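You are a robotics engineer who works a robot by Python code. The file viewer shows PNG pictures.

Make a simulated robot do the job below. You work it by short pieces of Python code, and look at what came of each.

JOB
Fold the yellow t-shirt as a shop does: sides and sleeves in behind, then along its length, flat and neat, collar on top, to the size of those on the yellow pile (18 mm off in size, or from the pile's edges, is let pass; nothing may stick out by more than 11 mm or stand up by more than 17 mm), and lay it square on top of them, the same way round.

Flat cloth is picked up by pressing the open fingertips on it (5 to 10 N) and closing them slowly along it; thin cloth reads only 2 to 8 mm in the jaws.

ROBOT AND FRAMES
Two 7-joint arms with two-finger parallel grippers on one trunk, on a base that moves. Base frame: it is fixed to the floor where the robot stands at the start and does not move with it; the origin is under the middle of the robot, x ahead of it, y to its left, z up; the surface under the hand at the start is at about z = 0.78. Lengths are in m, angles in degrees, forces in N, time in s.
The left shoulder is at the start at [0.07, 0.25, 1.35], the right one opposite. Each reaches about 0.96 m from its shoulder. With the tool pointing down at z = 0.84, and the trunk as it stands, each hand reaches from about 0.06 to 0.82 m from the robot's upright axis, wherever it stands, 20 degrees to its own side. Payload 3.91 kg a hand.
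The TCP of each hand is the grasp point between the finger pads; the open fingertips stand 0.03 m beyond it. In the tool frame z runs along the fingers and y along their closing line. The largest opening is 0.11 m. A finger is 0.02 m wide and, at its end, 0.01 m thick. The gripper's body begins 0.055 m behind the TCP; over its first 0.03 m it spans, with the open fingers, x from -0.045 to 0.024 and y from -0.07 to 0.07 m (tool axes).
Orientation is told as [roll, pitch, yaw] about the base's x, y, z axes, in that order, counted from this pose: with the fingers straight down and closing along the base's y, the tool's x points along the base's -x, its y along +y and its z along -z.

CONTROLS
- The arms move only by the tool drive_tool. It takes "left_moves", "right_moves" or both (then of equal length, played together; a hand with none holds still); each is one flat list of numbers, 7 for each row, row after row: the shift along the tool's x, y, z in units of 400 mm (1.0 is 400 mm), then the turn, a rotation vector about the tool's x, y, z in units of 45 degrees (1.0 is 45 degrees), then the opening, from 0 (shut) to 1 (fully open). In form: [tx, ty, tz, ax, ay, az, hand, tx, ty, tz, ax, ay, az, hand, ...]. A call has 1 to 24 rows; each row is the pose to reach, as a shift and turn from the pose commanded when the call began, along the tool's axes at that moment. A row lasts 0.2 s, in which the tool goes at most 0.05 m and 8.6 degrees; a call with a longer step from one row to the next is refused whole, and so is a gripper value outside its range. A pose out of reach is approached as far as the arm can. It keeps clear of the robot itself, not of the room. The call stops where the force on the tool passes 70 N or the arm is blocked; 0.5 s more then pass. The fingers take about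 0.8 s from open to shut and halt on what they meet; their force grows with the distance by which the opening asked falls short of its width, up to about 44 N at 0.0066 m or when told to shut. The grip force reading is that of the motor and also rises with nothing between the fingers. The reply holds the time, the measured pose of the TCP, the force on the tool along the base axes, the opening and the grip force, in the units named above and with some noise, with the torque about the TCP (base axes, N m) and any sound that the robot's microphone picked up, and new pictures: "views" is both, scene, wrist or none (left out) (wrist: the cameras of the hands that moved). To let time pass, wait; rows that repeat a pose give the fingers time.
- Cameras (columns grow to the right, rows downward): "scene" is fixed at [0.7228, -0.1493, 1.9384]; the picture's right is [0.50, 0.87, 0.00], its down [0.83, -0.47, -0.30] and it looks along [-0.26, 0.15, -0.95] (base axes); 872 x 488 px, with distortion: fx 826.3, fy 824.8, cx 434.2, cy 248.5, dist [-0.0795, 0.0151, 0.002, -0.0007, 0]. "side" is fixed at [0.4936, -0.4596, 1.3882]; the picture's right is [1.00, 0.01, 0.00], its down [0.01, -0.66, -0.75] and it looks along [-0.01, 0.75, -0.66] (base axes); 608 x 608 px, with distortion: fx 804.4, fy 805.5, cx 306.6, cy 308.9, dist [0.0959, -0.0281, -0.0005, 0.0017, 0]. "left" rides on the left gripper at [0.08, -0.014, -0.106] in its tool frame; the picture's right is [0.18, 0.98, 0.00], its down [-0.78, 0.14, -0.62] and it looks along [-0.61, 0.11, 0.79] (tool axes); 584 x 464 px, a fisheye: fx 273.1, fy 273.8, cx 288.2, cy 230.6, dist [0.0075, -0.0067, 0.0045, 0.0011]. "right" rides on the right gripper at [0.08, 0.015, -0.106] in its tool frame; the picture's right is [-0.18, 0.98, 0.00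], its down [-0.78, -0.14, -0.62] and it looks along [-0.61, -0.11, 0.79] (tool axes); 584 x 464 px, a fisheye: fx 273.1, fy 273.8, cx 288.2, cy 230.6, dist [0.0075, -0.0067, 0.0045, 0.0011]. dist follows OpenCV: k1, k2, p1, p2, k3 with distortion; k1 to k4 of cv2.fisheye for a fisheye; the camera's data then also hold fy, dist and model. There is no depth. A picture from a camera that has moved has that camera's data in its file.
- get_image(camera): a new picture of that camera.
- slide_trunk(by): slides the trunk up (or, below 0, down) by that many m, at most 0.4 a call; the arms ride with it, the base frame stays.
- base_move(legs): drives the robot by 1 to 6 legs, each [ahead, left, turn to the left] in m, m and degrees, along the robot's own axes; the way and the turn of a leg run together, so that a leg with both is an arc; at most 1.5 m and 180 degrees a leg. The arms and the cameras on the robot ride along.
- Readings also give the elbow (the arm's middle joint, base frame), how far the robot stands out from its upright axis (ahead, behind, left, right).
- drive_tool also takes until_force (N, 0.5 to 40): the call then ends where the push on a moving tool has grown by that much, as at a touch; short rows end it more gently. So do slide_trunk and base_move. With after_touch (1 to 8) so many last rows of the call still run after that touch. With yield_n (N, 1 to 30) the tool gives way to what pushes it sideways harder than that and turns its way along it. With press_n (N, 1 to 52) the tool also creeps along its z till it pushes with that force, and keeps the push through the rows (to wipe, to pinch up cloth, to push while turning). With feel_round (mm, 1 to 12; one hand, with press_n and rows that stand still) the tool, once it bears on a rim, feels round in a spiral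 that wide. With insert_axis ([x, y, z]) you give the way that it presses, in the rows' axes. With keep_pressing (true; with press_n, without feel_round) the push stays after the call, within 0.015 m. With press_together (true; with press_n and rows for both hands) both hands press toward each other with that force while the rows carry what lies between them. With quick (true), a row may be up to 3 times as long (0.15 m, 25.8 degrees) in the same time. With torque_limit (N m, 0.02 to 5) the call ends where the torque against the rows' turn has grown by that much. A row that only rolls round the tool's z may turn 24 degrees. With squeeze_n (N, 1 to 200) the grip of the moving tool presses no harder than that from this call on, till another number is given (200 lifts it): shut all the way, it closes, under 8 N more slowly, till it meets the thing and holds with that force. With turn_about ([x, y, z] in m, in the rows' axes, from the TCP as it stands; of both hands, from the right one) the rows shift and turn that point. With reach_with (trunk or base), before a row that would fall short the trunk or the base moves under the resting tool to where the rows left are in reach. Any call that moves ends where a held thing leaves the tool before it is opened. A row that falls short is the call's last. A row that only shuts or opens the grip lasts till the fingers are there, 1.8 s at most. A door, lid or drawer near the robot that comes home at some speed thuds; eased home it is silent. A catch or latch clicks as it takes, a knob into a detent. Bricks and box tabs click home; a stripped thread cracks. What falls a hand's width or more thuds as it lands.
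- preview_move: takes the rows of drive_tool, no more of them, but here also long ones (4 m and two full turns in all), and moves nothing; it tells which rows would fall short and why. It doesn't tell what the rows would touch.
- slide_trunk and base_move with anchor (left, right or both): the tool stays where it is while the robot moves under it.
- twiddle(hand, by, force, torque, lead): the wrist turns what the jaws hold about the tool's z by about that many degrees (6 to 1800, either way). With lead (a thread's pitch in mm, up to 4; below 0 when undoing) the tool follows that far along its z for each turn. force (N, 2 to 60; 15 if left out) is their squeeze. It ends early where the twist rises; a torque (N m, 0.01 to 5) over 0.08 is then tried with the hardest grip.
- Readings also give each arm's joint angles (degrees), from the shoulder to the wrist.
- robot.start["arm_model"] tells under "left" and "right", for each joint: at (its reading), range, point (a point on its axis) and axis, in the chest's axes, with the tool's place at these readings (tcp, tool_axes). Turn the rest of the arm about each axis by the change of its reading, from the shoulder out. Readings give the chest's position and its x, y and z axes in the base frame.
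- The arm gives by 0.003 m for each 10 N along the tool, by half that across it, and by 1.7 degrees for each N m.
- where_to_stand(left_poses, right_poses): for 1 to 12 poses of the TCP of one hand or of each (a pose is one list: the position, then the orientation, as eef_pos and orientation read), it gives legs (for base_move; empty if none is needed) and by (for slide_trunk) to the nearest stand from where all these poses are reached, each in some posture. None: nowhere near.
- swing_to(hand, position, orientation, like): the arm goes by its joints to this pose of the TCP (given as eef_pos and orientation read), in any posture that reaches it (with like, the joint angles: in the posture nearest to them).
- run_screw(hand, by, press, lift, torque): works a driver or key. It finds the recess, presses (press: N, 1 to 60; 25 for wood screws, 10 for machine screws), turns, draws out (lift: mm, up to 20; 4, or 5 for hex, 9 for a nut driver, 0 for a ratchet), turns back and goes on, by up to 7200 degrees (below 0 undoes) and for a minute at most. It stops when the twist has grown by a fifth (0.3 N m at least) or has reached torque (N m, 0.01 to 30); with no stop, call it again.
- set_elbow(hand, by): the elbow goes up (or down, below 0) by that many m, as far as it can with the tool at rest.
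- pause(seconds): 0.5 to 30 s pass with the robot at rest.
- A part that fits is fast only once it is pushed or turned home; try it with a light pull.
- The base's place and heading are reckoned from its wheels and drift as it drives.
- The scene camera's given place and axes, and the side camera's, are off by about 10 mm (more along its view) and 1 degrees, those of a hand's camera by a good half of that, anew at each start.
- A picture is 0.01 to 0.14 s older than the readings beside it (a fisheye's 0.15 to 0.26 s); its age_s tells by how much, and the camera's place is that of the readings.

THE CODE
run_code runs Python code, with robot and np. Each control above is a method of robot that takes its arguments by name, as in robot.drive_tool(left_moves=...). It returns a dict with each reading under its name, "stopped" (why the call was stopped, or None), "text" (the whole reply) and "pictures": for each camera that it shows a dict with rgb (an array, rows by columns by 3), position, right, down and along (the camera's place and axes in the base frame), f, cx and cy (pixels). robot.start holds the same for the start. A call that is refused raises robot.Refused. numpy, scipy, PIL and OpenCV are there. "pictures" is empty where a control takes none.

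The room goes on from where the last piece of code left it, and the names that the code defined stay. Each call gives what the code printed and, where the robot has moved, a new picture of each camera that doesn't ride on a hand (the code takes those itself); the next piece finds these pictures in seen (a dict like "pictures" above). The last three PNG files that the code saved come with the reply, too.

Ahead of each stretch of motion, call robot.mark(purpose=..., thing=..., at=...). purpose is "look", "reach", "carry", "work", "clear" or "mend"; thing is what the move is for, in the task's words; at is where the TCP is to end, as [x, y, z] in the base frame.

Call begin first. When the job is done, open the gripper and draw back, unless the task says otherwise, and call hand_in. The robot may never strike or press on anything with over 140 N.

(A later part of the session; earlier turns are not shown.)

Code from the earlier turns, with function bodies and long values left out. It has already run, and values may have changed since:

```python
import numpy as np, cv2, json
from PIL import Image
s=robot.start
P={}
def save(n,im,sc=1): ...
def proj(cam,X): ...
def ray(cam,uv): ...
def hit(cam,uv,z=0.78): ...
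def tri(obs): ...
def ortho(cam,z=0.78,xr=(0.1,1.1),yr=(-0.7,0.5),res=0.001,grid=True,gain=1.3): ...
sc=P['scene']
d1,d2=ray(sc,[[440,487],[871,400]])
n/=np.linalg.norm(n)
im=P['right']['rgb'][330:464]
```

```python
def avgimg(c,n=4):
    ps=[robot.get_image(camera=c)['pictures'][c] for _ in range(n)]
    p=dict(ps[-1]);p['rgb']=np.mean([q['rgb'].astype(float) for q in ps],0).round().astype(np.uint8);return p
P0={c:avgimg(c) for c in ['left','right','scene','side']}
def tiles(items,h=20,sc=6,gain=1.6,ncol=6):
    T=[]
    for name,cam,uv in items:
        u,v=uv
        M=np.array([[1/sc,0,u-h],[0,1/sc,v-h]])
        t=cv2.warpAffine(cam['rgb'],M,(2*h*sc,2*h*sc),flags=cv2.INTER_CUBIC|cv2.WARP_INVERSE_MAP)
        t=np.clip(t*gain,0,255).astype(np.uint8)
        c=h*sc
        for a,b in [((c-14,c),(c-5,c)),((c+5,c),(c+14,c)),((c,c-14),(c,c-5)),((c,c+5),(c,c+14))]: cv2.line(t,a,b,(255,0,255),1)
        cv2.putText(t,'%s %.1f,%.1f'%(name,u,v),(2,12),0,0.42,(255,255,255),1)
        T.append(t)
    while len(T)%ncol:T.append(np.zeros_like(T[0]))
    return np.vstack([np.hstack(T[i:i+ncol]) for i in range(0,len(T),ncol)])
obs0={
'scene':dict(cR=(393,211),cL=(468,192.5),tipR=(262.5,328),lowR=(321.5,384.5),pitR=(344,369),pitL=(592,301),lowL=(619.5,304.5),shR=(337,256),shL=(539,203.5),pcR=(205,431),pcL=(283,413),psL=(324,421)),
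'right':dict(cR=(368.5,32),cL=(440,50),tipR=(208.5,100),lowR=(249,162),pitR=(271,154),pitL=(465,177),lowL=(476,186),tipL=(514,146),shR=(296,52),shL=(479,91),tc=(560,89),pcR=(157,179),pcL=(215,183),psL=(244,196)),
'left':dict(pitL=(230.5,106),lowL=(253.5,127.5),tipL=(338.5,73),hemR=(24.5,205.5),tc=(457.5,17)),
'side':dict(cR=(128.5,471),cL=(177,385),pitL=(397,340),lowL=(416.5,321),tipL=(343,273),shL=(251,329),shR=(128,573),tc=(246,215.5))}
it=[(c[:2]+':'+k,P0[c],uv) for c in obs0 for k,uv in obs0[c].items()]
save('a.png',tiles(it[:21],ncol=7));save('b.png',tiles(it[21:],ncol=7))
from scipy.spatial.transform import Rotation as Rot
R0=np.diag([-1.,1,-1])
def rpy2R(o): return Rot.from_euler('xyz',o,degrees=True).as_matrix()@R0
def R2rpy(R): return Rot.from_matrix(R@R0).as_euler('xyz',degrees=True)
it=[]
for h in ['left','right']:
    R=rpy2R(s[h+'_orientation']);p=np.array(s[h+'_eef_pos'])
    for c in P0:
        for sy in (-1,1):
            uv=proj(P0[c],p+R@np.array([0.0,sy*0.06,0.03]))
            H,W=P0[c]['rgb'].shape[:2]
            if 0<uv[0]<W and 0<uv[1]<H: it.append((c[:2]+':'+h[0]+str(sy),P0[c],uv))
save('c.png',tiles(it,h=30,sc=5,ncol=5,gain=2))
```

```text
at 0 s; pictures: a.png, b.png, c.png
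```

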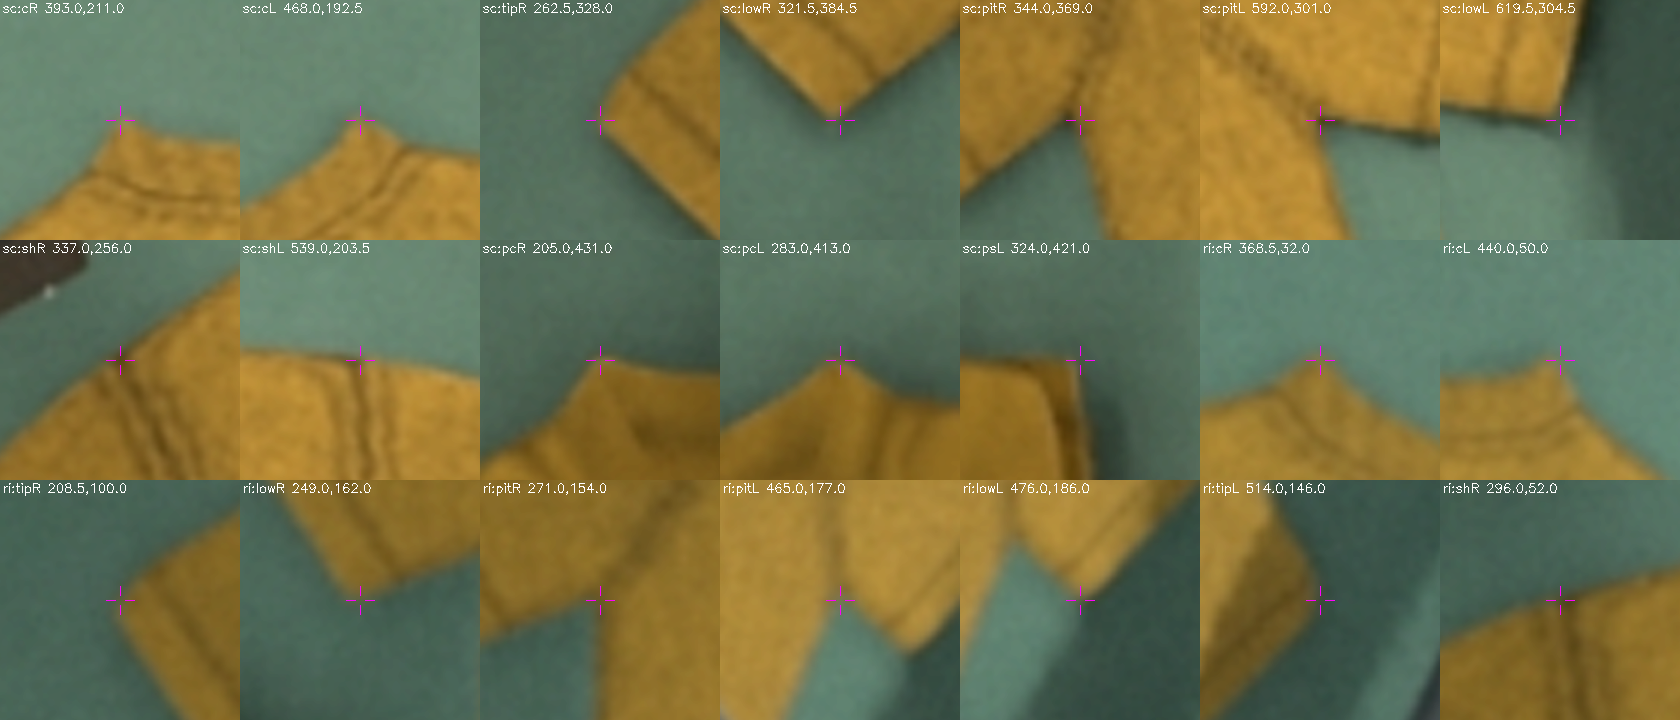

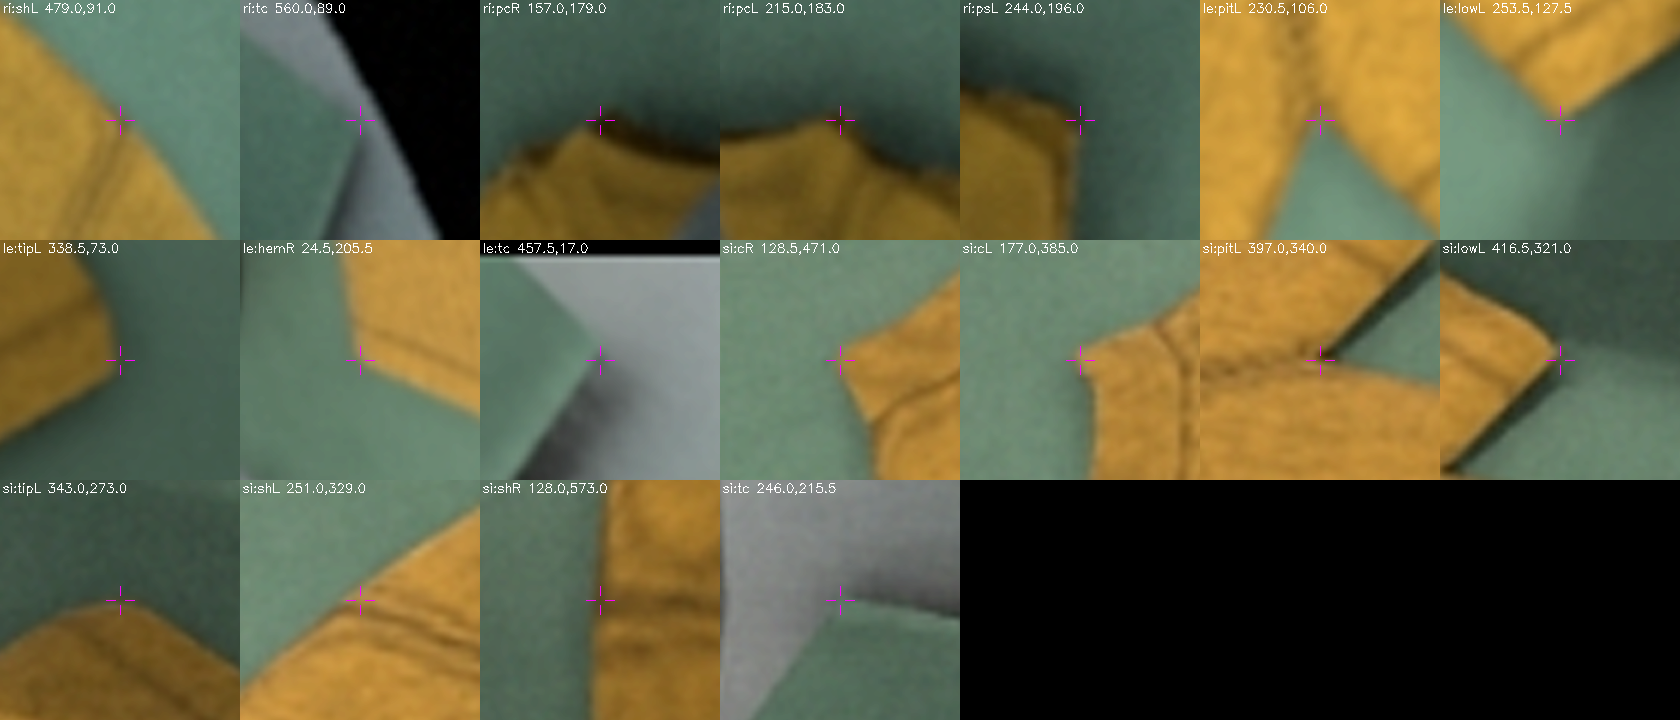

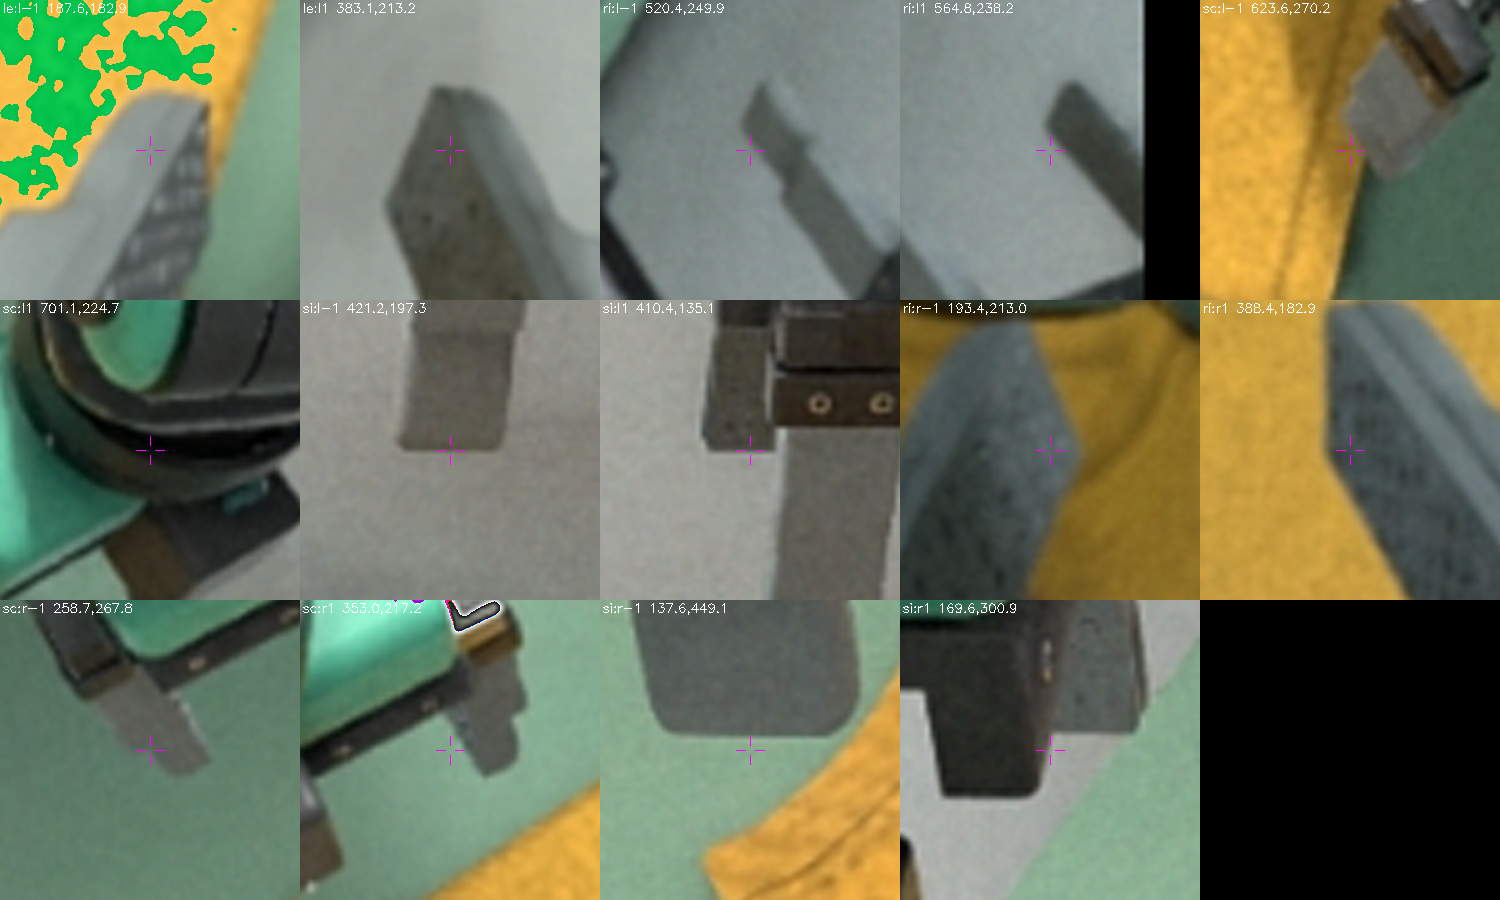

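```python
from scipy.optimize import least_squares
CAMS=['scene','side','left','right']
def corr(cam,name,cal=None):
    cal=CAL if cal is None else cal
    q=cal[name];B=np.stack([cam['right'],cam['down'],cam['along']],1)
    U,_,Vt=np.linalg.svd(B);B=U@Vt
    B2=B@Rot.from_rotvec(q[3:]).as_matrix()
    c=dict(cam);c['position']=cam['position']+B@q[:3];c['right'],c['down'],c['along']=B2.T;return c
obs0['right']['pcR']=(154.5,180.5);obs0['right']['pcL']=(212.5,183);obs0['left']['tc']=(456.5,17)
obs0['scene'].pop('psL',None);obs0['right'].pop('psL',None)
VIEWS=[(c,P0[c],obs0[c]) for c in obs0]
def tp(st,h,q): return np.array(st[h+'_eef_pos'])+rpy2R(st[h+'_orientation'])@np.array(q)
# (camera name, cam, hand, world point, uv, sigma px)
FO=[]
for c,h,q,uv in [('left','left',(.009,-.055,.03),(199.4,172.9)),('left','left',(-.009,-.055,.03),(199.4,200.3)),('left','left',(.009,.055,.03),(380.1,200.4)),('left','left',(-.009,.055,.03),(370.1,223.8)),
 ('right','right',(.009,-.055,.03),(189,187.4)),('right','right',(-.009,-.055,.03),(199.6,213.4)),('right','right',(.009,.055,.03),(384,153.9)),('right','right',(-.009,.055,.03),(383.6,183.3)),
 ('side','left',(0,-.063,.03),(421.2,197.3)),('side','left',(.01,.055,.03),(400.8,135.1)),('side','right',(0,-.063,.03),(139.6,446.3)),('side','right',(-.01,.055,.03),(187.4,297.5)),
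 ('scene','left',(0,-.064,.03),(625.8,269.6)),('scene','right',(-.009,-.06,.03),(266.7,271.8)),('scene','right',(-.009,.06,.03),(363,221.2)),
 ('right','left',(0,.055,.03),(566.5,228.5))]:
    FO.append((c,P0[c],h,tp(s,h,q),np.array(uv),1.5 if c==h else 2.5))
def BA(VIEWS,FO,z0=0.782,sz=0.006,free=lambda n:n[0]=='p' and not n.startswith('pit'),verbose=True):
    names=sorted({k for _,_,o in VIEWS for k in o})
    X0={}
    for c,cam,o in VIEWS:
        for k,uv in o.items(): X0.setdefault(k,hit(cam,uv,0.81 if free(k) else z0)[0])
    nv=len(VIEWS)
    def unpack(x):
        cal={c:x[6*i:6*i+6] for i,c in enumerate(CAMS)};z=x[24]
        pts={k:x[25+3*i:28+3*i] for i,k in enumerate(names)}
        dv=x[25+3*len(names):].reshape(nv,6)
        return cal,z,pts,dv
    def res(x,show=False):
        cal,z,pts,dv=unpack(x);r=[]
        for c in CAMS:
            sp,sr=(0.01,0.017) if c in('scene','side') else (0.005,0.012)
            r+=list(cal[c][:3]/sp)+list(cal[c][3:]/sr)
        r.append((z-z0)/sz)
        for k in names: r.append((pts[k][2]-0.81)/0.02 if free(k) else (pts[k][2]-z)/0.002)
        for i,(c,cam,o) in enumerate(VIEWS):
            hand=c in('left','right')
            r+=list(dv[i,:3]/(0.0025 if hand else 1e-4))+list(dv[i,3:]/(0.005 if hand else 1e-4))
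            cc=corr(cam,c,{c:cal[c]+dv[i]})
            e=proj(cc,np.array([pts[k] for k in o]))-np.array(list(o.values()))
            if show: print(c,dict(zip(o,np.round(e,1).tolist())))
            r+=list(e.ravel()/0.8)
        for c,cam,h,X,uv,sg in FO:
            e=proj(corr(cam,c,cal),X)-uv
            if show: print(c,h,np.round(e,1),end='; ')
            r+=list(e/sg)
        return np.array(r)
    x0=np.concatenate([np.zeros(24),[z0]]+[X0[k] for k in names]+[np.zeros(6*nv)])
    so=least_squares(res,x0,loss='soft_l1',x_scale=0.01)
    if verbose: res(so.x,True)
    return unpack(so.x)
CAL,ZT,PT,DV=BA(VIEWS,FO)
print();print(ZT)
for c in CAMS: print(c,np.round(CAL[c][:3]*1000,1),np.round(np.degrees(CAL[c][3:]),2))
for k,v in PT.items(): print(k,np.round(v,4))
```

```text
scene {'cR': [0.1, 0.4], 'cL': [-0.1, 0.1], 'tipR': [-0.0, -0.2], 'lowR': [-0.1, 0.3], 'pitR': [-0.2, -0.2], 'pitL': [0.1, -0.0], 'lowL': [-0.2, -0.3], 'shR': [-0.3, -0.4], 'shL': [0.3, 0.4], 'pcR': [0.5, 0.1], 'pcL': [-0.3, -0.0]}
right {'cR': [-0.4, -0.9], 'cL': [-1.5, -0.4], 'tipR': [-0.0, 0.2], 'lowR': [0.2, -0.3], 'pitR': [0.1, 0.4], 'pitL': [0.3, -0.2], 'lowL': [-0.1, -0.1], 'tipL': [-0.2, 0.1], 'shR': [1.2, 0.0], 'shL': [1.2, 1.3], 'tc': [-0.3, 0.4], 'pcR': [-0.9, -0.1], 'pcL': [0.3, 0.1]}
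left {'pitL': [-0.2, -0.5], 'lowL': [0.1, 0.3], 'tipL': [-0.0, 1.2], 'hemR': [0.0, 0.0], 'tc': [0.2, -1.0]}
side {'cR': [0.2, -0.3], 'cL': [0.2, -1.1], 'pitL': [0.5, 0.0], 'lowL': [0.1, 0.1], 'tipL': [-1.6, 0.2], 'shL': [-1.8, 0.7], 'shR': [0.2, 0.5], 'tc': [0.4, -0.3]}
left left [ 0.2 -0. ]; left left [-0.  -1.2]; left left [-0.4  0.7]; left left [0.  0.3]; right right [0.1 1. ]; right right [ 0.4 -0. ]; right right [-0.8 -0.1]; right right [-0.  -0.7]; side left [ 0.2 -0.9]; side left [0.7 0.3]; side right [-0.3 -1.9]; side right [-1.1  2.4]; scene left [ 1.4 -0.6]; scene right [0.5 0.5]; scene right [-1.1 -0. ]; right left [0.5 1.5]; 
0.7758171713209817
scene [-1.8  0.8  4. ] [-0.13 -0.27  0.11]
side [-1.4  4.  -4.5] [ 0.03  0.08 -0.21]
left [-2.4  0.5 -4.6] [0.37 0.48 0.31]
right [0.6 4.8 8.9] [-0.6  -0.02  0.83]
cL [0.351  0.1141 0.7748]
cR [0.3215 0.0019 0.7758]
hemR [ 0.789  -0.2431  0.7758]
lowL [0.6093 0.2154 0.776 ]
lowR [ 0.4976 -0.2108  0.7766]
pcL [ 0.5104 -0.2731  0.8028]
pcR [ 0.4802 -0.3757  0.803 ]
pitL [0.5855 0.184  0.7757]
pitR [ 0.4929 -0.1729  0.775 ]
shL [0.4205 0.1972 0.7762]
shR [ 0.341  -0.1034  0.7774]
tc [0.4011 0.4248 0.7737]
tipL [0.5256 0.3    0.7766]
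tipR [ 0.3827 -0.2465  0.7754]
at 0 s; pictures: none, as the robot has not moved
```

```python
def frame(o,deg):
    a=np.radians(deg);return dict(o=np.array(o,float),e1=np.array([np.cos(a),np.sin(a)]),e2=np.array([-np.sin(a),np.cos(a)]),deg=deg)
def W(F,a,b,z=None):
    p=F['o']+a*F['e1']+b*F['e2'];return np.array([p[0],p[1],ZT if z is None else z])
def L(F,p):
    p=np.asarray(p);d=p[...,:2]-F['o'];return np.stack([d@F['e1'],d@F['e2']],-1)
SH=frame([0.3363,0.058],-14.6);TB=frame([0,0],-19.4)
for k,v in PT.items(): print(k,np.round(L(SH,v),3),np.round(L(TB,v),3))
def orthoF(cam,F,ar,br,z=None,res=0.001,gain=1.4,step=0.05,grid=True):
    z=ZT if z is None else z
    A,B=np.meshgrid(np.arange(ar[0],ar[1],res),np.arange(br[0],br[1],res),indexing='ij')
    p=F['o']+A[...,None]*F['e1']+B[...,None]*F['e2']
    uv=proj(cam,np.concatenate([p,np.full_like(A,z)[...,None]],-1)).astype(np.float32)
    im=cv2.remap(cam['rgb'],uv[...,0],uv[...,1],cv2.INTER_CUBIC)
    im=np.clip(im.astype(float)*gain,0,255).astype(np.uint8)
    if grid:
        ov=im.copy()
        for x in np.arange(np.ceil(ar[0]/step)*step,ar[1],step):
            r=int(round((x-ar[0])/res));cv2.line(ov,(0,r),(im.shape[1],r),(220,220,255),1)
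        for y in np.arange(np.ceil(br[0]/step)*step,br[1],step):
            r=int(round((y-br[0])/res));cv2.line(ov,(r,0),(r,im.shape[0]),(220,220,255),1)
        im=cv2.addWeighted(im,0.65,ov,0.35,0)
        for x in np.arange(np.ceil(ar[0]/step)*step,ar[1],step): cv2.putText(im,'%.2f'%x,(2,int(round((x-ar[0])/res))-2),0,0.4,(255,255,255),1)
        for y in np.arange(np.ceil(br[0]/step)*step,br[1],step): cv2.putText(im,'%.2f'%y,(int(round((y-br[0])/res))+2,12),0,0.4,(255,255,255),1)
    return im
C0={c:corr(P0[c],c) for c in CAMS}
save('a.png',orthoF(C0['scene'],TB,(-0.1,1.0),(-0.5,0.7),step=0.1))
save('b.png',orthoF(C0['left'],TB,(0.2,1.0),(-0.3,0.7),step=0.1))
# wall end
for uv in [(557,140),(603,12),(567,138)]:
    d=ray(C0['scene'],uv)[0];e=np.append(TB['e2'],0);t=(0.545-C0['scene']['position']@e)/(d@e);X=C0['scene']['position']+t*d;print('wall end',L(TB,X),X[2])
d1,d2=ray(C0['scene'],[[440,487],[871,400]]);n=np.cross(d1,d2)
for c,uvs in [('right',[[26,371],[68,388],[24,376],[66,396]]),('left',[[72,451],[108,462]])]:
    for uv in uvs:
        d=ray(C0[c],uv)[0];t=((C0['scene']['position']-C0[c]['position'])@n)/(d@n);X=C0[c]['position']+t*d;print(c,L(TB,X),X[2])
r=robot.preview_move(right_moves=[-0.5,0.3,0.3,0,0,0,1]);print(r)
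```

```text
cL [0.    0.058] [0.293 0.224]
cR [-0.    -0.058] [0.303 0.109]
hemR [ 0.514 -0.177] [0.825 0.033]
lowL [0.225 0.221] [0.503 0.406]
lowR [ 0.224 -0.219] [ 0.539 -0.034]
pcL [ 0.252 -0.277] [ 0.572 -0.088]
pcR [ 0.249 -0.383] [ 0.578 -0.195]
pitL [0.209 0.185] [0.491 0.368]
pitR [ 0.21  -0.184] [0.522 0.001]
shL [0.046 0.156] [0.331 0.326]
shR [ 0.045 -0.155] [0.356 0.016]
tc [-0.03   0.371] [0.237 0.534]
tipL [0.122 0.282] [0.396 0.458]
tipR [ 0.122 -0.283] [ 0.443 -0.105]
wall end [-0.06850546  0.545     ] 0.07246455259924955
wall end [-0.04986188  0.545     ] 0.6576762400495879
wall end [-0.02591736  0.545     ] 0.17352836946565486
right [ 0.71309012 -0.33457207] 1.13137366345613
right [ 0.71307953 -0.24815659] 1.1278658493191984
right [ 0.71327773 -0.33436775] 1.1401570039626154
right [ 0.71334358 -0.24695231] 1.1401958686435578
left [0.71314377 0.34516355] 1.1101994288194221
left [0.71311177 0.38093721] 1.1074537676706748
{'stopped': None, 'text': 'every row is in reach', 'every row is in reach': '', 'pictures': {}}
at 0 s; pictures: scene, side, a.png, b.png
```

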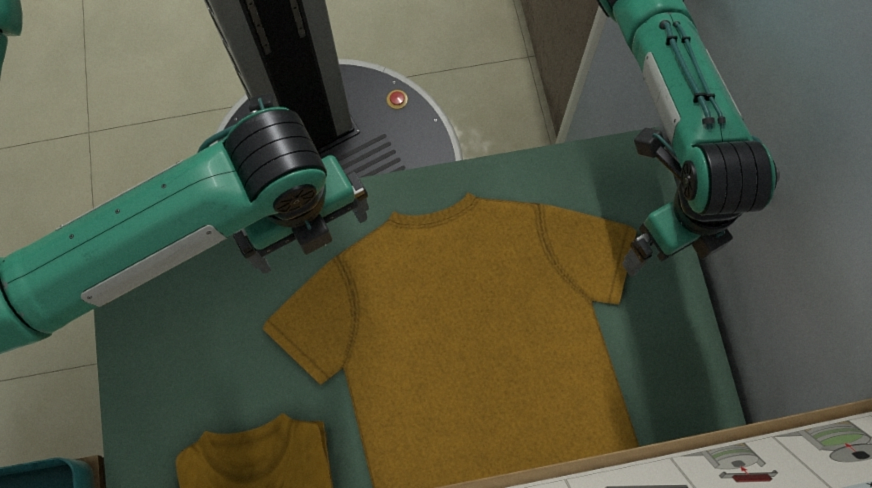

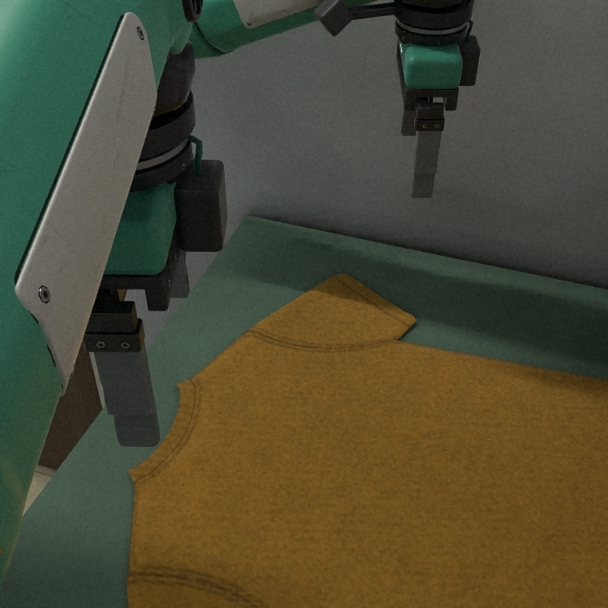

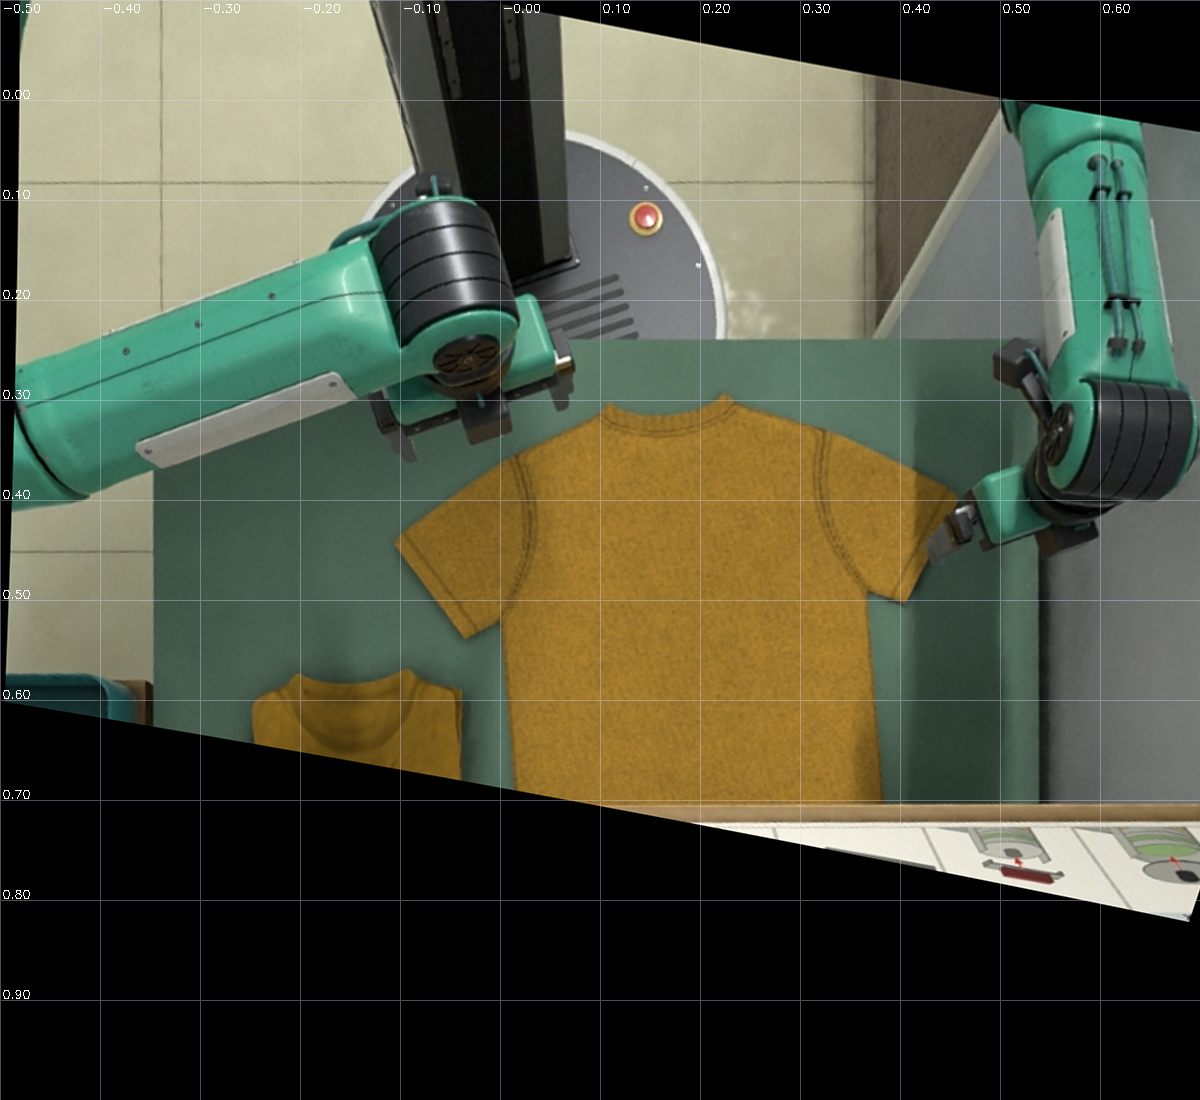

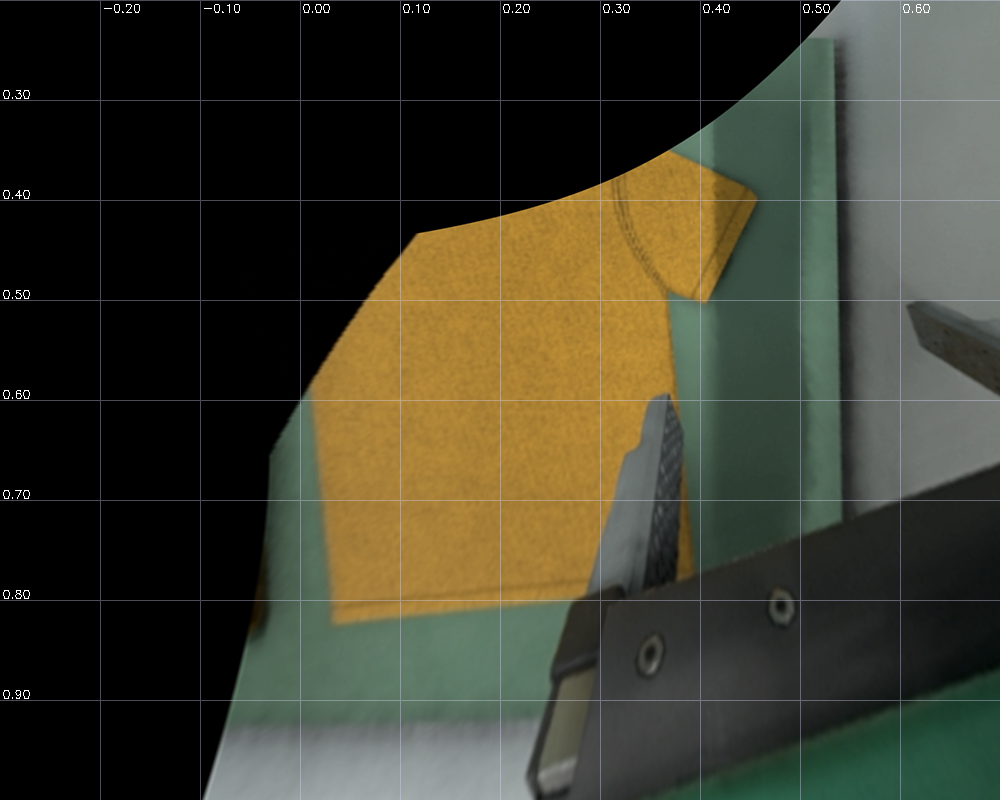

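```python
AM=s['arm_model']
def chest_of(st): return np.array(st['chest position']),np.array(st['chest axes']).T
def rotm(a,t):
    K=np.array([[0,-a[2],a[1]],[a[2],0,-a[0]],[-a[1],a[0],0]]);return np.eye(3)+np.sin(t)*K+(1-np.cos(t))*K@K
for h in AM:
    m=AM[h];m['ax']=np.array(m['axis'])/np.linalg.norm(m['axis'],axis=1,keepdims=True);m['pt']=np.array(m['point'])
    U,_,Vt=np.linalg.svd(np.array(m['tool_axes']).T);m['R']=U@Vt
def fk(h,q,ch):
    m=AM[h];R=ch[1].copy();p=ch[0].copy();pts=[];axs=[]
    for i in range(7):
        a=m['ax'][i];c=m['pt'][i];pts.append(R@c+p);axs.append(R@a)
        Ri=rotm(a,np.radians(q[i]-m['at'][i]));p=p+R@(c-Ri@c);R=R@Ri
    return R@np.array(m['tcp'])+p,R@m['R'],np.array(pts),np.array(axs)
def ik(h,q,p,R,ch,it=30,bias=0.0):
    q=np.array(q,float);rg=np.array(AM[h]['range'])
    for _ in range(it):
        x,Rx,pts,axs=fk(h,q,ch)
        e=np.concatenate([p-x,0.3*Rot.from_matrix(R@Rx.T).as_rotvec()])
        if np.linalg.norm(e)<2e-4:break
        J=np.vstack([np.cross(axs,x-pts).T,0.3*axs.T])
        act=np.ones(7)
        for _2 in range(3):
            Ja=J*act;dq=np.degrees(Ja.T@np.linalg.solve(Ja@Ja.T+1e-4*np.eye(6),e))
            bad=((q+dq>rg[:,1])&(dq>0)&(q>rg[:,1]-1))|((q+dq<rg[:,0])&(dq<0)&(q<rg[:,0]+1))
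            if not bad.any():break
            act[bad]=0
        dq*=min(1,10/np.abs(dq).max());q=np.clip(q+dq,rg[:,0],rg[:,1])
    return q,np.linalg.norm(e)
def toolR(yaw,lean=0,roll=0):
    # yaw: base azimuth of the hand's forward; lean: fingers swing forward; roll: fingers swing to the left (about forward axis)
    return (Rot.from_euler('z',yaw,degrees=True)*Rot.from_euler('x',roll,degrees=True)*Rot.from_euler('y',-lean,degrees=True)).as_matrix()@R0
def tip2tcp(p,R): return np.asarray(p)-0.03*R[:,2]
def interp(keys,ds=0.03,da=6):
    out=[]
    for (p0,Ra),(p1,Rb) in zip(keys[:-1],keys[1:]):
        rv=Rot.from_matrix(Rb@Ra.T).as_rotvec();n=int(max(1,np.ceil(np.linalg.norm(p1-p0)/ds),np.ceil(np.degrees(np.linalg.norm(rv))/da)))
        for k in range(1,n+1): out.append((p0+(p1-p0)*k/n,Rot.from_rotvec(rv*k/n).as_matrix()@Ra))
    return out
def spheres(h,q,ch):
    x,R,pts,_=fk(h,q,ch);S=[]
    for f in np.linspace(0,1,7): S.append((*(pts[1]+(pts[3]-pts[1])*f),0.065))
    for f in np.linspace(0.15,1,7): S.append((*(pts[3]+(pts[5]-pts[3])*f),0.055))
    cy=-0.014 if h=='left' else 0.015
    for o,r in [((0,0,-0.135),0.042),((-0.01,0.035,-0.08),0.04),((-0.01,-0.035,-0.08),0.04),((0.085,cy,-0.112),0.022),((0,0,-0.025),0.025)]: S.append((*(x+R@np.array(o)),r))
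    return np.array(S)
def clear(S):
    uv=L(TB,S[:,:3]);z=S[:,2];r=S[:,3]
    wall=(0.545-uv[:,1]-r).min()
    ledge=(np.hypot(np.maximum(0.71-uv[:,0],0),np.maximum(1.10-z,0))-r).min()
    tab=(np.sqrt(np.maximum(0.238-uv[:,0],0)**2+np.maximum(-0.347-uv[:,1],0)**2+np.maximum(z-ZT,0)**2)-r)[:-1].min()
    return wall,ledge,tab
def mutual(A,B): return (np.linalg.norm(A[:,None,:3]-B[None,:,:3],axis=2)-A[:,None,3]-B[None,:,3]).min()
def mkchest(u,v,head,z):
    p=W(TB,u,v,z);return p,Rot.from_euler('z',head,degrees=True).as_matrix()
def family(h,p,R,ch,n=60,seed=0):
    rng=np.random.default_rng(seed);rg=np.array(AM[h]['range']);out=[]
    for i in range(n):
        q,e=ik(h,rng.uniform(rg[:,0],rg[:,1])*0.8,p,R,ch,it=60)
        if e<1e-3: out.append(q)
    return out
ch=chest_of(s)
for h in AM:
    x,R,pts,_=fk(h,s[h+'_joint angles'],ch);print(h,x,R2rpy(R),pts[3],clear(spheres(h,s[h+'_joint angles'],ch)))
import time;t=time.time()
def simpath(h,q,keys,ch):
    Q=[];E=[]
    for p,R in keys:
        q,e=ik(h,q,p,R,ch);Q.append(q);E.append(e)
    return np.array(Q),np.array(E)
def K(F,a,b,dz,yaw,lean=0,roll=0):
    R=toolR(F['deg']+yaw,lean,roll);return tip2tcp(W(F,a,b,ZT+dz),R),R
for stand in [(0,0,0,1.35),(0,0,0,1.2),(0.1,0,0,1.3),(0.12,-0.03,0,1.25)]:
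    ch=mkchest(*stand);print(stand)
    for h,ks in [('right',[K(SH,.495,-.16,0.06,10,35),K(SH,.495,-.16,0,10,35),K(SH,.495,-.1,0.05,10,35),K(SH,.495,-.05,0,10,35),K(SH,.495,.16,0.05,15,35),K(SH,.495,.16,0,15,35),K(SH,.495,.1,0.05,15,35)]),
                 ('left',[K(SH,.135,-.25,0.06,0,20),K(SH,.135,-.25,0,0,20),K(SH,.135,-.1,0.1,0,20),K(SH,.135,.05,0,0,20),K(SH,.135,.25,0.05,0,20),K(SH,.135,.25,0,0,20),K(SH,.135,.1,0.1,0,20),K(SH,.135,-.05,0,0,20)])]:
        q=np.array(s[h+'_joint angles']);x,R,_,_=fk(h,q,ch);prev=(x,R)
        for k in ks:
            Q,E=simpath(h,q,interp([prev,k]),ch);q=Q[-1];prev=k
            el=fk(h,q,ch)[2][3]
            print('  ',h,np.round(q),'err %.3f'%E.max(),np.round(clear(spheres(h,q,ch)),3),np.round(L(TB,el),2),round(el[2],2))
print(time.time()-t)
```

```text
left [0.59074383 0.25513232 0.99030808] [-0.34068232 -0.21157755  0.29067062] [0.27607254 0.39210895 1.03775173] (np.float64(0.018453391346382353), np.float64(0.1787643095850531), np.float64(0.2182672926529265))
right [ 0.39733317 -0.13125328  1.08593843] [-0.49631093 -0.00769018  0.23962082] [ 0.36417343 -0.49646443  1.23614521] (np.float64(0.45984967144765254), np.float64(0.13659717915181951), np.float64(0.3498169364052263))
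(0, 0, 0, 1.35)
   right [  58.   27.  -86.   64. -145.   47. -117.] err 0.000 [0.437 0.029 0.106] [ 0.49 -0.27] 1.16
   right [  54.   22.  -87.   53. -147.   40. -117.] err 0.000 [0.437 0.072 0.046] [ 0.48 -0.24] 1.13
   right [  58.   19.  -86.   56. -146.   47. -116.] err 0.000 [0.377 0.039 0.096] [ 0.49 -0.21] 1.15
   right [  56.    7.  -87.   37. -146.   40. -118.] err 0.000 [0.327 0.079 0.046] [ 0.47 -0.13] 1.13
   right [  60.  -22. -110.    2. -111.   35. -133.] err 0.062 [0.172 0.077 0.09 ] [0.38 0.05] 1.17
   right [  57.  -21. -120.    2. -105.   32. -130.] err 0.093 [0.199 0.121 0.043] [0.38 0.04] 1.14
   right [  62.  -19. -123.    2.  -93.   33. -139.] err 0.071 [0.201 0.056 0.093] [0.4  0.03] 1.17
   left [ 17. -14. -65.  82.  -5. -89.  52.] err 0.000 [0.223 0.282 0.127] [0.13 0.19] 0.99
   left [ 16. -13. -66.  74.  -6. -81.  53.] err 0.000 [0.223 0.297 0.067] [0.13 0.19] 0.98
   left [ 18.   3. -57. 104.   3. -96.  44.] err 0.000 [0.173 0.277 0.167] [0.1  0.31] 0.97
   left [ 13.  20. -50. 100.  11. -77.  37.] err 0.000 [0.073 0.321 0.067] [0.03 0.41] 0.98
   left [ 14.  41. -38. 104.  32. -71.  25.] err 0.000 [-0.046  0.324  0.117] [-0.02  0.53] 1.05
   left [ 13.  38. -40.  97.  30. -65.  23.] err 0.000 [-0.031  0.336  0.067] [-0.02  0.51] 1.04
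   left [ 17.  27. -46. 113.  20. -88.  36.] err 0.000 [0.023 0.293 0.167] [0.04 0.46] 1.01
   left [ 15.  10. -57.  95.   4. -80.  44.] err 0.000 [0.134 0.313 0.067] [0.07 0.35] 0.97
(0, 0, 0, 1.2)
   right [  67.   35.  -82.   81. -138.   62. -120.] err 0.000 [0.437 0.033 0.106] [ 0.51 -0.31] 1.07
   right [  63.   32.  -84.   75. -141.   56. -118.] err 0.000 [0.437 0.086 0.046] [ 0.51 -0.3 ] 1.05
   right [  67.   27.  -83.   75. -139.   63. -118.] err 0.000 [0.377 0.044 0.096] [ 0.52 -0.25] 1.06
   right [  65.   18.  -84.   64. -142.   59. -116.] err 0.000 [0.327 0.09  0.046] [ 0.51 -0.2 ] 1.04
   right [  72.  -20.  -80.   12. -133.   49. -136.] err 0.000 [0.123 0.052 0.096] [0.42 0.05] 1.09
   right [  69.  -19.  -87.   12. -131.   45. -133.] err 0.031 [0.144 0.102 0.041] [0.42 0.04] 1.07
   right [  72.   -2.  -88.   42. -133.   56. -123.] err 0.000 [0.183 0.05  0.096] [ 0.49 -0.05] 1.08
   left [  29.  -16.  -66.   96.    5. -110.   56.] err 0.000 [0.223 0.282 0.039] [0.2 0.2] 0.87
   left [  26.  -13.  -69.   92.    3. -102.   56.] err 0.000 [0.223 0.297 0.035] [0.18 0.21] 0.86
   left [  38.    4.  -63.  115.   23. -114.   59.] err 0.000 [0.129 0.277 0.053] [0.21 0.35] 0.89
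   left [ 29.  27. -58. 117.  25. -94.  49.] err 0.000 [0.003 0.321 0.067] [0.1  0.48] 0.89
   left [ 29.  51. -43. 119.  46. -84.  34.] err 0.000 [-0.109  0.324  0.117] [0.01 0.59] 0.98
   left [ 26.  50. -45. 115.  42. -78.  33.] err 0.000 [-0.1    0.336  0.067] [0.   0.58] 0.96
   left [  37.   32.  -50.  125.   38. -104.   49.] err 0.000 [-0.038  0.293  0.131] [0.12 0.52] 0.93
   left [ 32.  15. -66. 113.  20. -99.  57.] err 0.000 [0.07  0.313 0.064] [0.15 0.41] 0.87
(0.1, 0, 0, 1.3)
   right [  58.   36.  -88.   90. -152.   61. -104.] err 0.000 [0.437 0.021 0.106] [ 0.59 -0.32] 1.13
   right [  54.   33.  -89.   83. -156.   56. -102.] err 0.000 [0.437 0.053 0.046] [ 0.58 -0.31] 1.1
   right [  58.   28.  -88.   84. -153.   63. -103.] err 0.000 [0.377 0.03  0.096] [ 0.59 -0.27] 1.11
   right [  56.   18.  -89.   72. -155.   59. -101.] err 0.000 [0.327 0.059 0.046] [ 0.58 -0.21] 1.08
   right [  61.  -12.  -87.   38. -148.   56. -113.] err 0.000 [0.123 0.049 0.096] [ 0.53 -0.01] 1.12
   right [  58.  -18.  -88.   24. -148.   47. -116.] err 0.000 [0.124 0.085 0.046] [0.5  0.03] 1.1
   right [  61.   -0.  -88.   55. -149.   60. -109.] err 0.000 [0.183 0.043 0.096] [ 0.57 -0.08] 1.11
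   left [  11.   -9.  -72.  102.   -9. -102.   55.] err 0.000 [0.223 0.282 0.087] [0.18 0.21] 0.92
   left [ 10.  -7. -73.  95. -10. -94.  57.] err 0.000 [0.223 0.297 0.067] [0.17 0.22] 0.91
   left [  12.    8.  -62.  123.   -0. -108.   49.] err 0.000 [0.156 0.277 0.096] [0.15 0.32] 0.91
   left [  6.  30. -53. 120.   9. -84.  44.] err 0.000 [0.03  0.321 0.067] [0.06 0.45] 0.95
   left [  5.  56. -37. 122.  34. -69.  35.] err 0.000 [-0.097  0.324  0.117] [0.   0.58] 1.07
   left [  3.  53. -39. 116.  31. -64.  33.] err 0.000 [-0.083  0.336  0.067] [0.   0.56] 1.05
   left [ 11.  37. -46. 132.  21. -94.  44.] err 0.000 [-0.021  0.293  0.167] [0.08 0.5 ] 0.98
   left [  9.  18. -62. 115.   1. -90.  50.] err 0.000 [0.096 0.313 0.067] [0.11 0.38] 0.92
(0.12, -0.03, 0, 1.25)
   right [  62.   34.  -88.   96. -149.   69. -102.] err 0.000 [0.437 0.02  0.106] [ 0.62 -0.34] 1.09
   right [  58.   32.  -89.   90. -154.   63. -100.] err 0.000 [0.437 0.041 0.046] [ 0.61 -0.33] 1.07
   right [  62.   26.  -88.   89. -150.   70. -101.] err 0.000 [0.377 0.023 0.096] [ 0.62 -0.28] 1.08
   right [  59.   17.  -89.   78. -153.   66. -100.] err 0.000 [0.327 0.043 0.046] [ 0.61 -0.23] 1.05
   right [  65.  -14.  -87.   42. -146.   61. -112.] err 0.000 [0.123 0.05  0.096] [ 0.56 -0.02] 1.09
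   right [  62.  -18.  -88.   31. -147.   54. -113.] err 0.000 [0.123 0.086 0.046] [ 0.53 -0.  ] 1.07
   right [  64.   -2.  -88.   58. -147.   66. -108.] err 0.000 [0.183 0.044 0.096] [ 0.59 -0.09] 1.08
   left [  13.   -6.  -73.  112.   -6. -111.   56.] err 0.000 [0.253 0.282 0.03 ] [0.21 0.2 ] 0.87
   left [  12.   -3.  -74.  106.   -7. -102.   58.] err 0.000 [0.253 0.297 0.032] [0.19 0.22] 0.86
   left [  25.   15.  -69.  132.   14. -114.   62.] err 0.000 [0.115 0.277 0.059] [0.23 0.37] 0.9
   left [ 17.  42. -63. 129.  18. -85.  55.] err 0.000 [-0.021  0.321  0.067] [0.11 0.5 ] 0.96
   left [ 18.  72. -51. 128.  43. -62.  42.] err 0.000 [-0.121  0.324  0.117] [0.03 0.6 ] 1.12
   left [ 16.  69. -53. 122.  38. -58.  42.] err 0.000 [-0.111  0.336  0.067] [0.03 0.59] 1.1
   left [ 25.  51. -55. 140.  33. -91.  55.] err 0.000 [-0.07   0.293  0.167] [0.12 0.55] 1.01
   left [ 20.  27. -71. 125.  11. -94.  61.] err 0.000 [0.05  0.313 0.067] [0.17 0.43] 0.91
0.3077676296234131
at 0 s; pictures: none, as the robot has not moved
```

```python
ST=s;LOG=[]
GR={'left':1.0,'right':1.0}
def pose(h,st=None):
    st=ST if st is None else st
    return np.array(st[h+'_eef_pos']),rpy2R(st[h+'_orientation'])
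def tip(h):
    p,R=pose(h);return p+0.03*R[:,2]
def upd(r,show=True):
    global ST
    ST=r;LOG.append({k:v for k,v in r.items() if k!='pictures'})
    if show:
        print('t',r['clock'],'stopped',r['stopped'],'chest',r['chest position'])
        ch=chest_of(r);S={}
        for h in('left','right'):
            S[h]=spheres(h,r[h+'_joint angles'],ch)
            print(' ',h,'tip SH',np.round(L(SH,tip(h)),4),'dz %.4f'%(tip(h)[2]-ZT),r[h+'_orientation'],'F',r[h+'_force'],'w',r[h+'_grip_width'],r[h+'_gripper_force'],'q',r[h+'_joint angles'],'clr',np.round(clear(S[h]),3))
        print('  mutual %.3f'%mutual(S['left'],S['right']))
        ex=[l for l in r['text'].split('\n') if not any(l.startswith(k) for k in ['clock','left_eef','left_ori','left_force:','left_ft','left_grip','left_joint','left_elbow','right_eef','right_ori','right_force:','right_ft','right_grip','right_joint','right_elbow','trunk travel','robot x','stands out','chest '])]
        if ex: print('  ',ex)
    return r
from scipy.interpolate import PchipInterpolator
def spline(h,keys,n,ease=True,tk=None,start=None):
    """keys: [(p,R,grip_m or None)] -> n poses on a smooth path from the present pose"""
    p0,Ra=pose(h) if start is None else start[:2];g=GR[h]*0.11 if start is None else start[2]
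    V=[np.concatenate([p0,np.zeros(3),[g]])]
    for k in keys:
        if len(k)>2 and k[2] is not None: g=k[2]
        V.append(np.concatenate([k[0],Rot.from_matrix(k[1]@Ra.T).as_rotvec(),[g]]))
    V=np.array(V)
    if tk is None:
        d=np.maximum(np.linalg.norm(np.diff(V[:,:3],axis=0),axis=1)/0.05,np.degrees(np.linalg.norm(np.diff(V[:,3:6],axis=0),axis=1))/8.6)+1e-3
        tk=np.concatenate([[0],np.cumsum(d)]);tk/=tk[-1]
    f=PchipInterpolator(tk,V)
    t=np.arange(1,n+1)/n
    if ease: t=0.45*t+0.55*(3*t**2-2*t**3)
    return [(v[:3],Rot.from_rotvec(v[3:6]).as_matrix()@Ra,v[6]) for v in f(t)]
def rows(h,path):
    p0,Ra=pose(h);out=[]
    for p,R,g in path:
        out+=list(Ra.T@(p-p0)/0.4)+list(np.degrees(Rot.from_matrix(Ra.T@R).as_rotvec())/45)+[float(np.clip(g/0.11,0,1))]
    return [float(x) for x in out]
def check(left=None,right=None,ch=None,q0=None,verbose=True):
    ch=chest_of(ST) if ch is None else ch;n=len(left or right);S={};Qe={}
    for h,path in(('left',left),('right',right)):
        q=np.array(ST[h+'_joint angles'] if q0 is None else q0[h])
        if path is None: S[h]=[spheres(h,q,ch)]*n;Qe[h]=q;continue
        Q,E=simpath(h,q,[k[:2] for k in path],ch);S[h]=[spheres(h,x,ch) for x in Q];Qe[h]=Q[-1]
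        pp=[pose(h)]+[k[:2] for k in path] if q0 is None else [k[:2] for k in path]
        st=max(np.linalg.norm(a[0]-b[0]) for a,b in zip(pp[:-1],pp[1:]));sa=max(np.degrees(Rot.from_matrix(a[1]@b[1].T).magnitude()) for a,b in zip(pp[:-1],pp[1:]))
        if verbose: print(h,'step %.3f %.1f'%(st,sa),'err %.3f'%E.max(),'wall/ledge/table',np.round(np.min([clear(x) for x in S[h]],0),3),'q',np.round(Q[-1]))
    if verbose: print('mutual %.3f'%min(mutual(a,b) for a,b in zip(S['left'],S['right'])))
    return Qe
def go(left=None,right=None,show=True,**kw):
    a={}
    if left is not None:a['left_moves']=rows('left',left)
    if right is not None:a['right_moves']=rows('right',right)
    kw.setdefault('views','none')
    r=robot.drive_tool(**a,**kw)
    for h,pth in(('left',left),('right',right)):
        if pth is not None: GR[h]=float(np.clip(pth[-1][2]/0.11,0,1))
    return upd(r,show)
def prev(left=None,right=None):
    a={}
    if left is not None:a['left_moves']=rows('left',left)
    if right is not None:a['right_moves']=rows('right',right)
    print(robot.preview_move(**a)['text'])
def KG(F,a,b,dz,yaw,lean=0,roll=0,g=None): return (*K(F,a,b,dz,yaw,lean,roll),g)
def snap(c,n=3): 
    p=avgimg(c,n);return corr(p,c)|{'raw':p}
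pr=spline('right',[KG(TB,0.54,-0.07,0.22,3,15)],8)
pl=spline('left',[KG(SH,0.13,0.08,0.17,0,18)],8)
check(pl,pr);prev(pl,pr)
```

```text
left step 0.030 3.7 err 0.000 wall/ledge/table [0.023 0.183 0.208] q [  17.   18.  -38.  120.   18. -105.   31.]
right step 0.023 3.5 err 0.000 wall/ledge/table [0.465 0.14  0.289] q [  62.   56.  -83.  126. -127.   85.  -93.]
mutual 0.207
every row is in reach
at 0 s; pictures: scene, side
```

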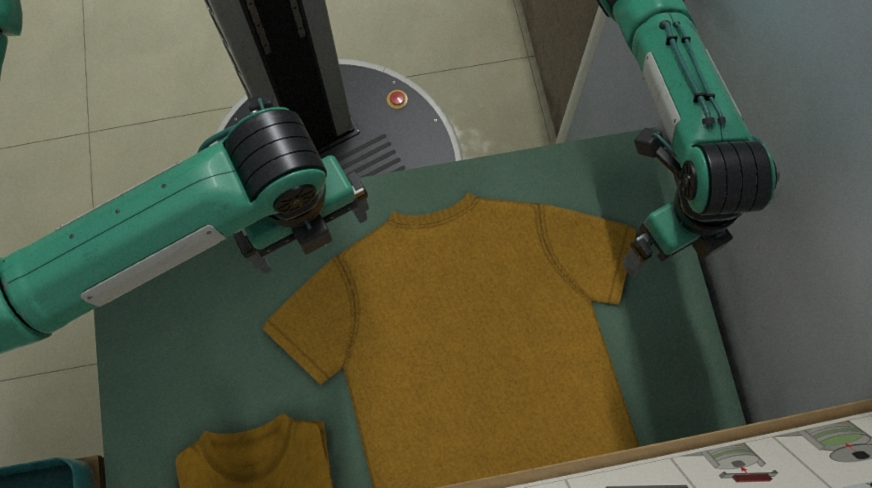

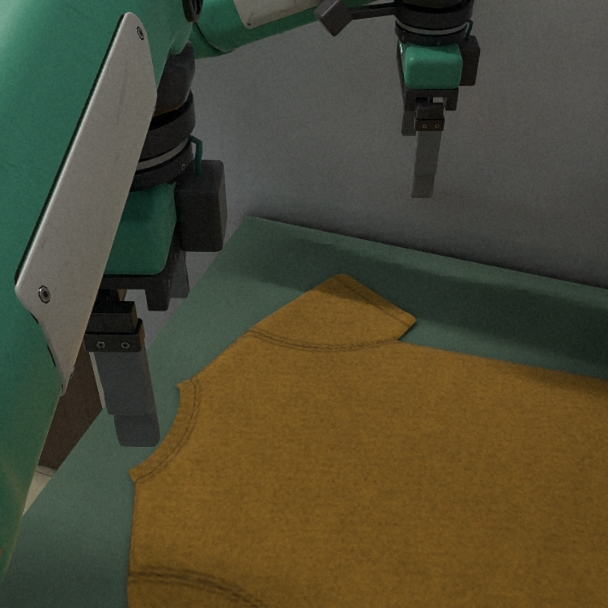

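```python
pr=spline('right',[KG(TB,0.55,-0.095,0.21,3,18)],7)
pl=spline('left',[KG(SH,0.13,0.08,0.17,0,18)],7)
check(pl,pr)
robot.mark(purpose='reach',thing='right sleeve and right hem corner of the yellow t-shirt',at=list(map(float,K(SH,.495,-.16,0,10,35)[0])))
go(pl,pr)
S1=ST
C1={c:snap(c) for c in ['left','right']}
save('a.png',np.clip(C1['right']['rgb']*1.5,0,255).astype(np.uint8),2);save('b.png',np.clip(C1['left']['rgb']*1.3,0,255).astype(np.uint8),2)
save('c.png',orthoF(C1['right'],TB,(0.5,0.92),(-0.32,0.2),z=0.803,res=0.0005,gain=1.8))
```

```text
left step 0.035 4.2 err 0.000 wall/ledge/table [0.024 0.185 0.208] q [  17.   18.  -38.  120.   18. -105.   31.]
right step 0.031 4.5 err 0.000 wall/ledge/table [0.468 0.142 0.278] q [  61.   59.  -84.  126. -131.   82.  -94.]
mutual 0.230
t 1.1 stopped stopped in row 4 (left hand): the arm was blocked; the commanded pose is now the measured one chest [0.0037, -0.002, 1.3497]
  left tip SH [0.1846 0.2139] dz 0.1776 [-0.6, -3.4, -2.9] F [-0.2, 0.4, 0.1] w 0.11 0.1 q [29.4, 25.5, -29.8, 102.4, 37.0, -110.3, 32.0] clr [0.004 0.199 0.229]
  right tip SH [ 0.1336 -0.1909] dz 0.2643 [-1.1, -3.2, -2.8] F [0.0, 0.2, -0.6] w 0.11 0.0 q [67.0, 45.0, -81.1, 130.9, -110.6, 95.7, -93.5] clr [0.482 0.148 0.336]
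  mutual 0.272
   ["left joints allow a turn about the tool's z of: [220.0, -150.0]", "right joints allow a turn about the tool's z of: [270.0, -80.0]", 'the left forearm leant on something, up to 60 N', 'hardest press of base, trunk or arm so far: 52 N', 'stops so far: 1', 'stopped in row 4 (left hand): the arm was blocked; the commanded pose is now the measured one']
at 1 s; hardest press of base, trunk or arm so far: 52 N; pictures: scene, side, a.png, b.png, c.png
```

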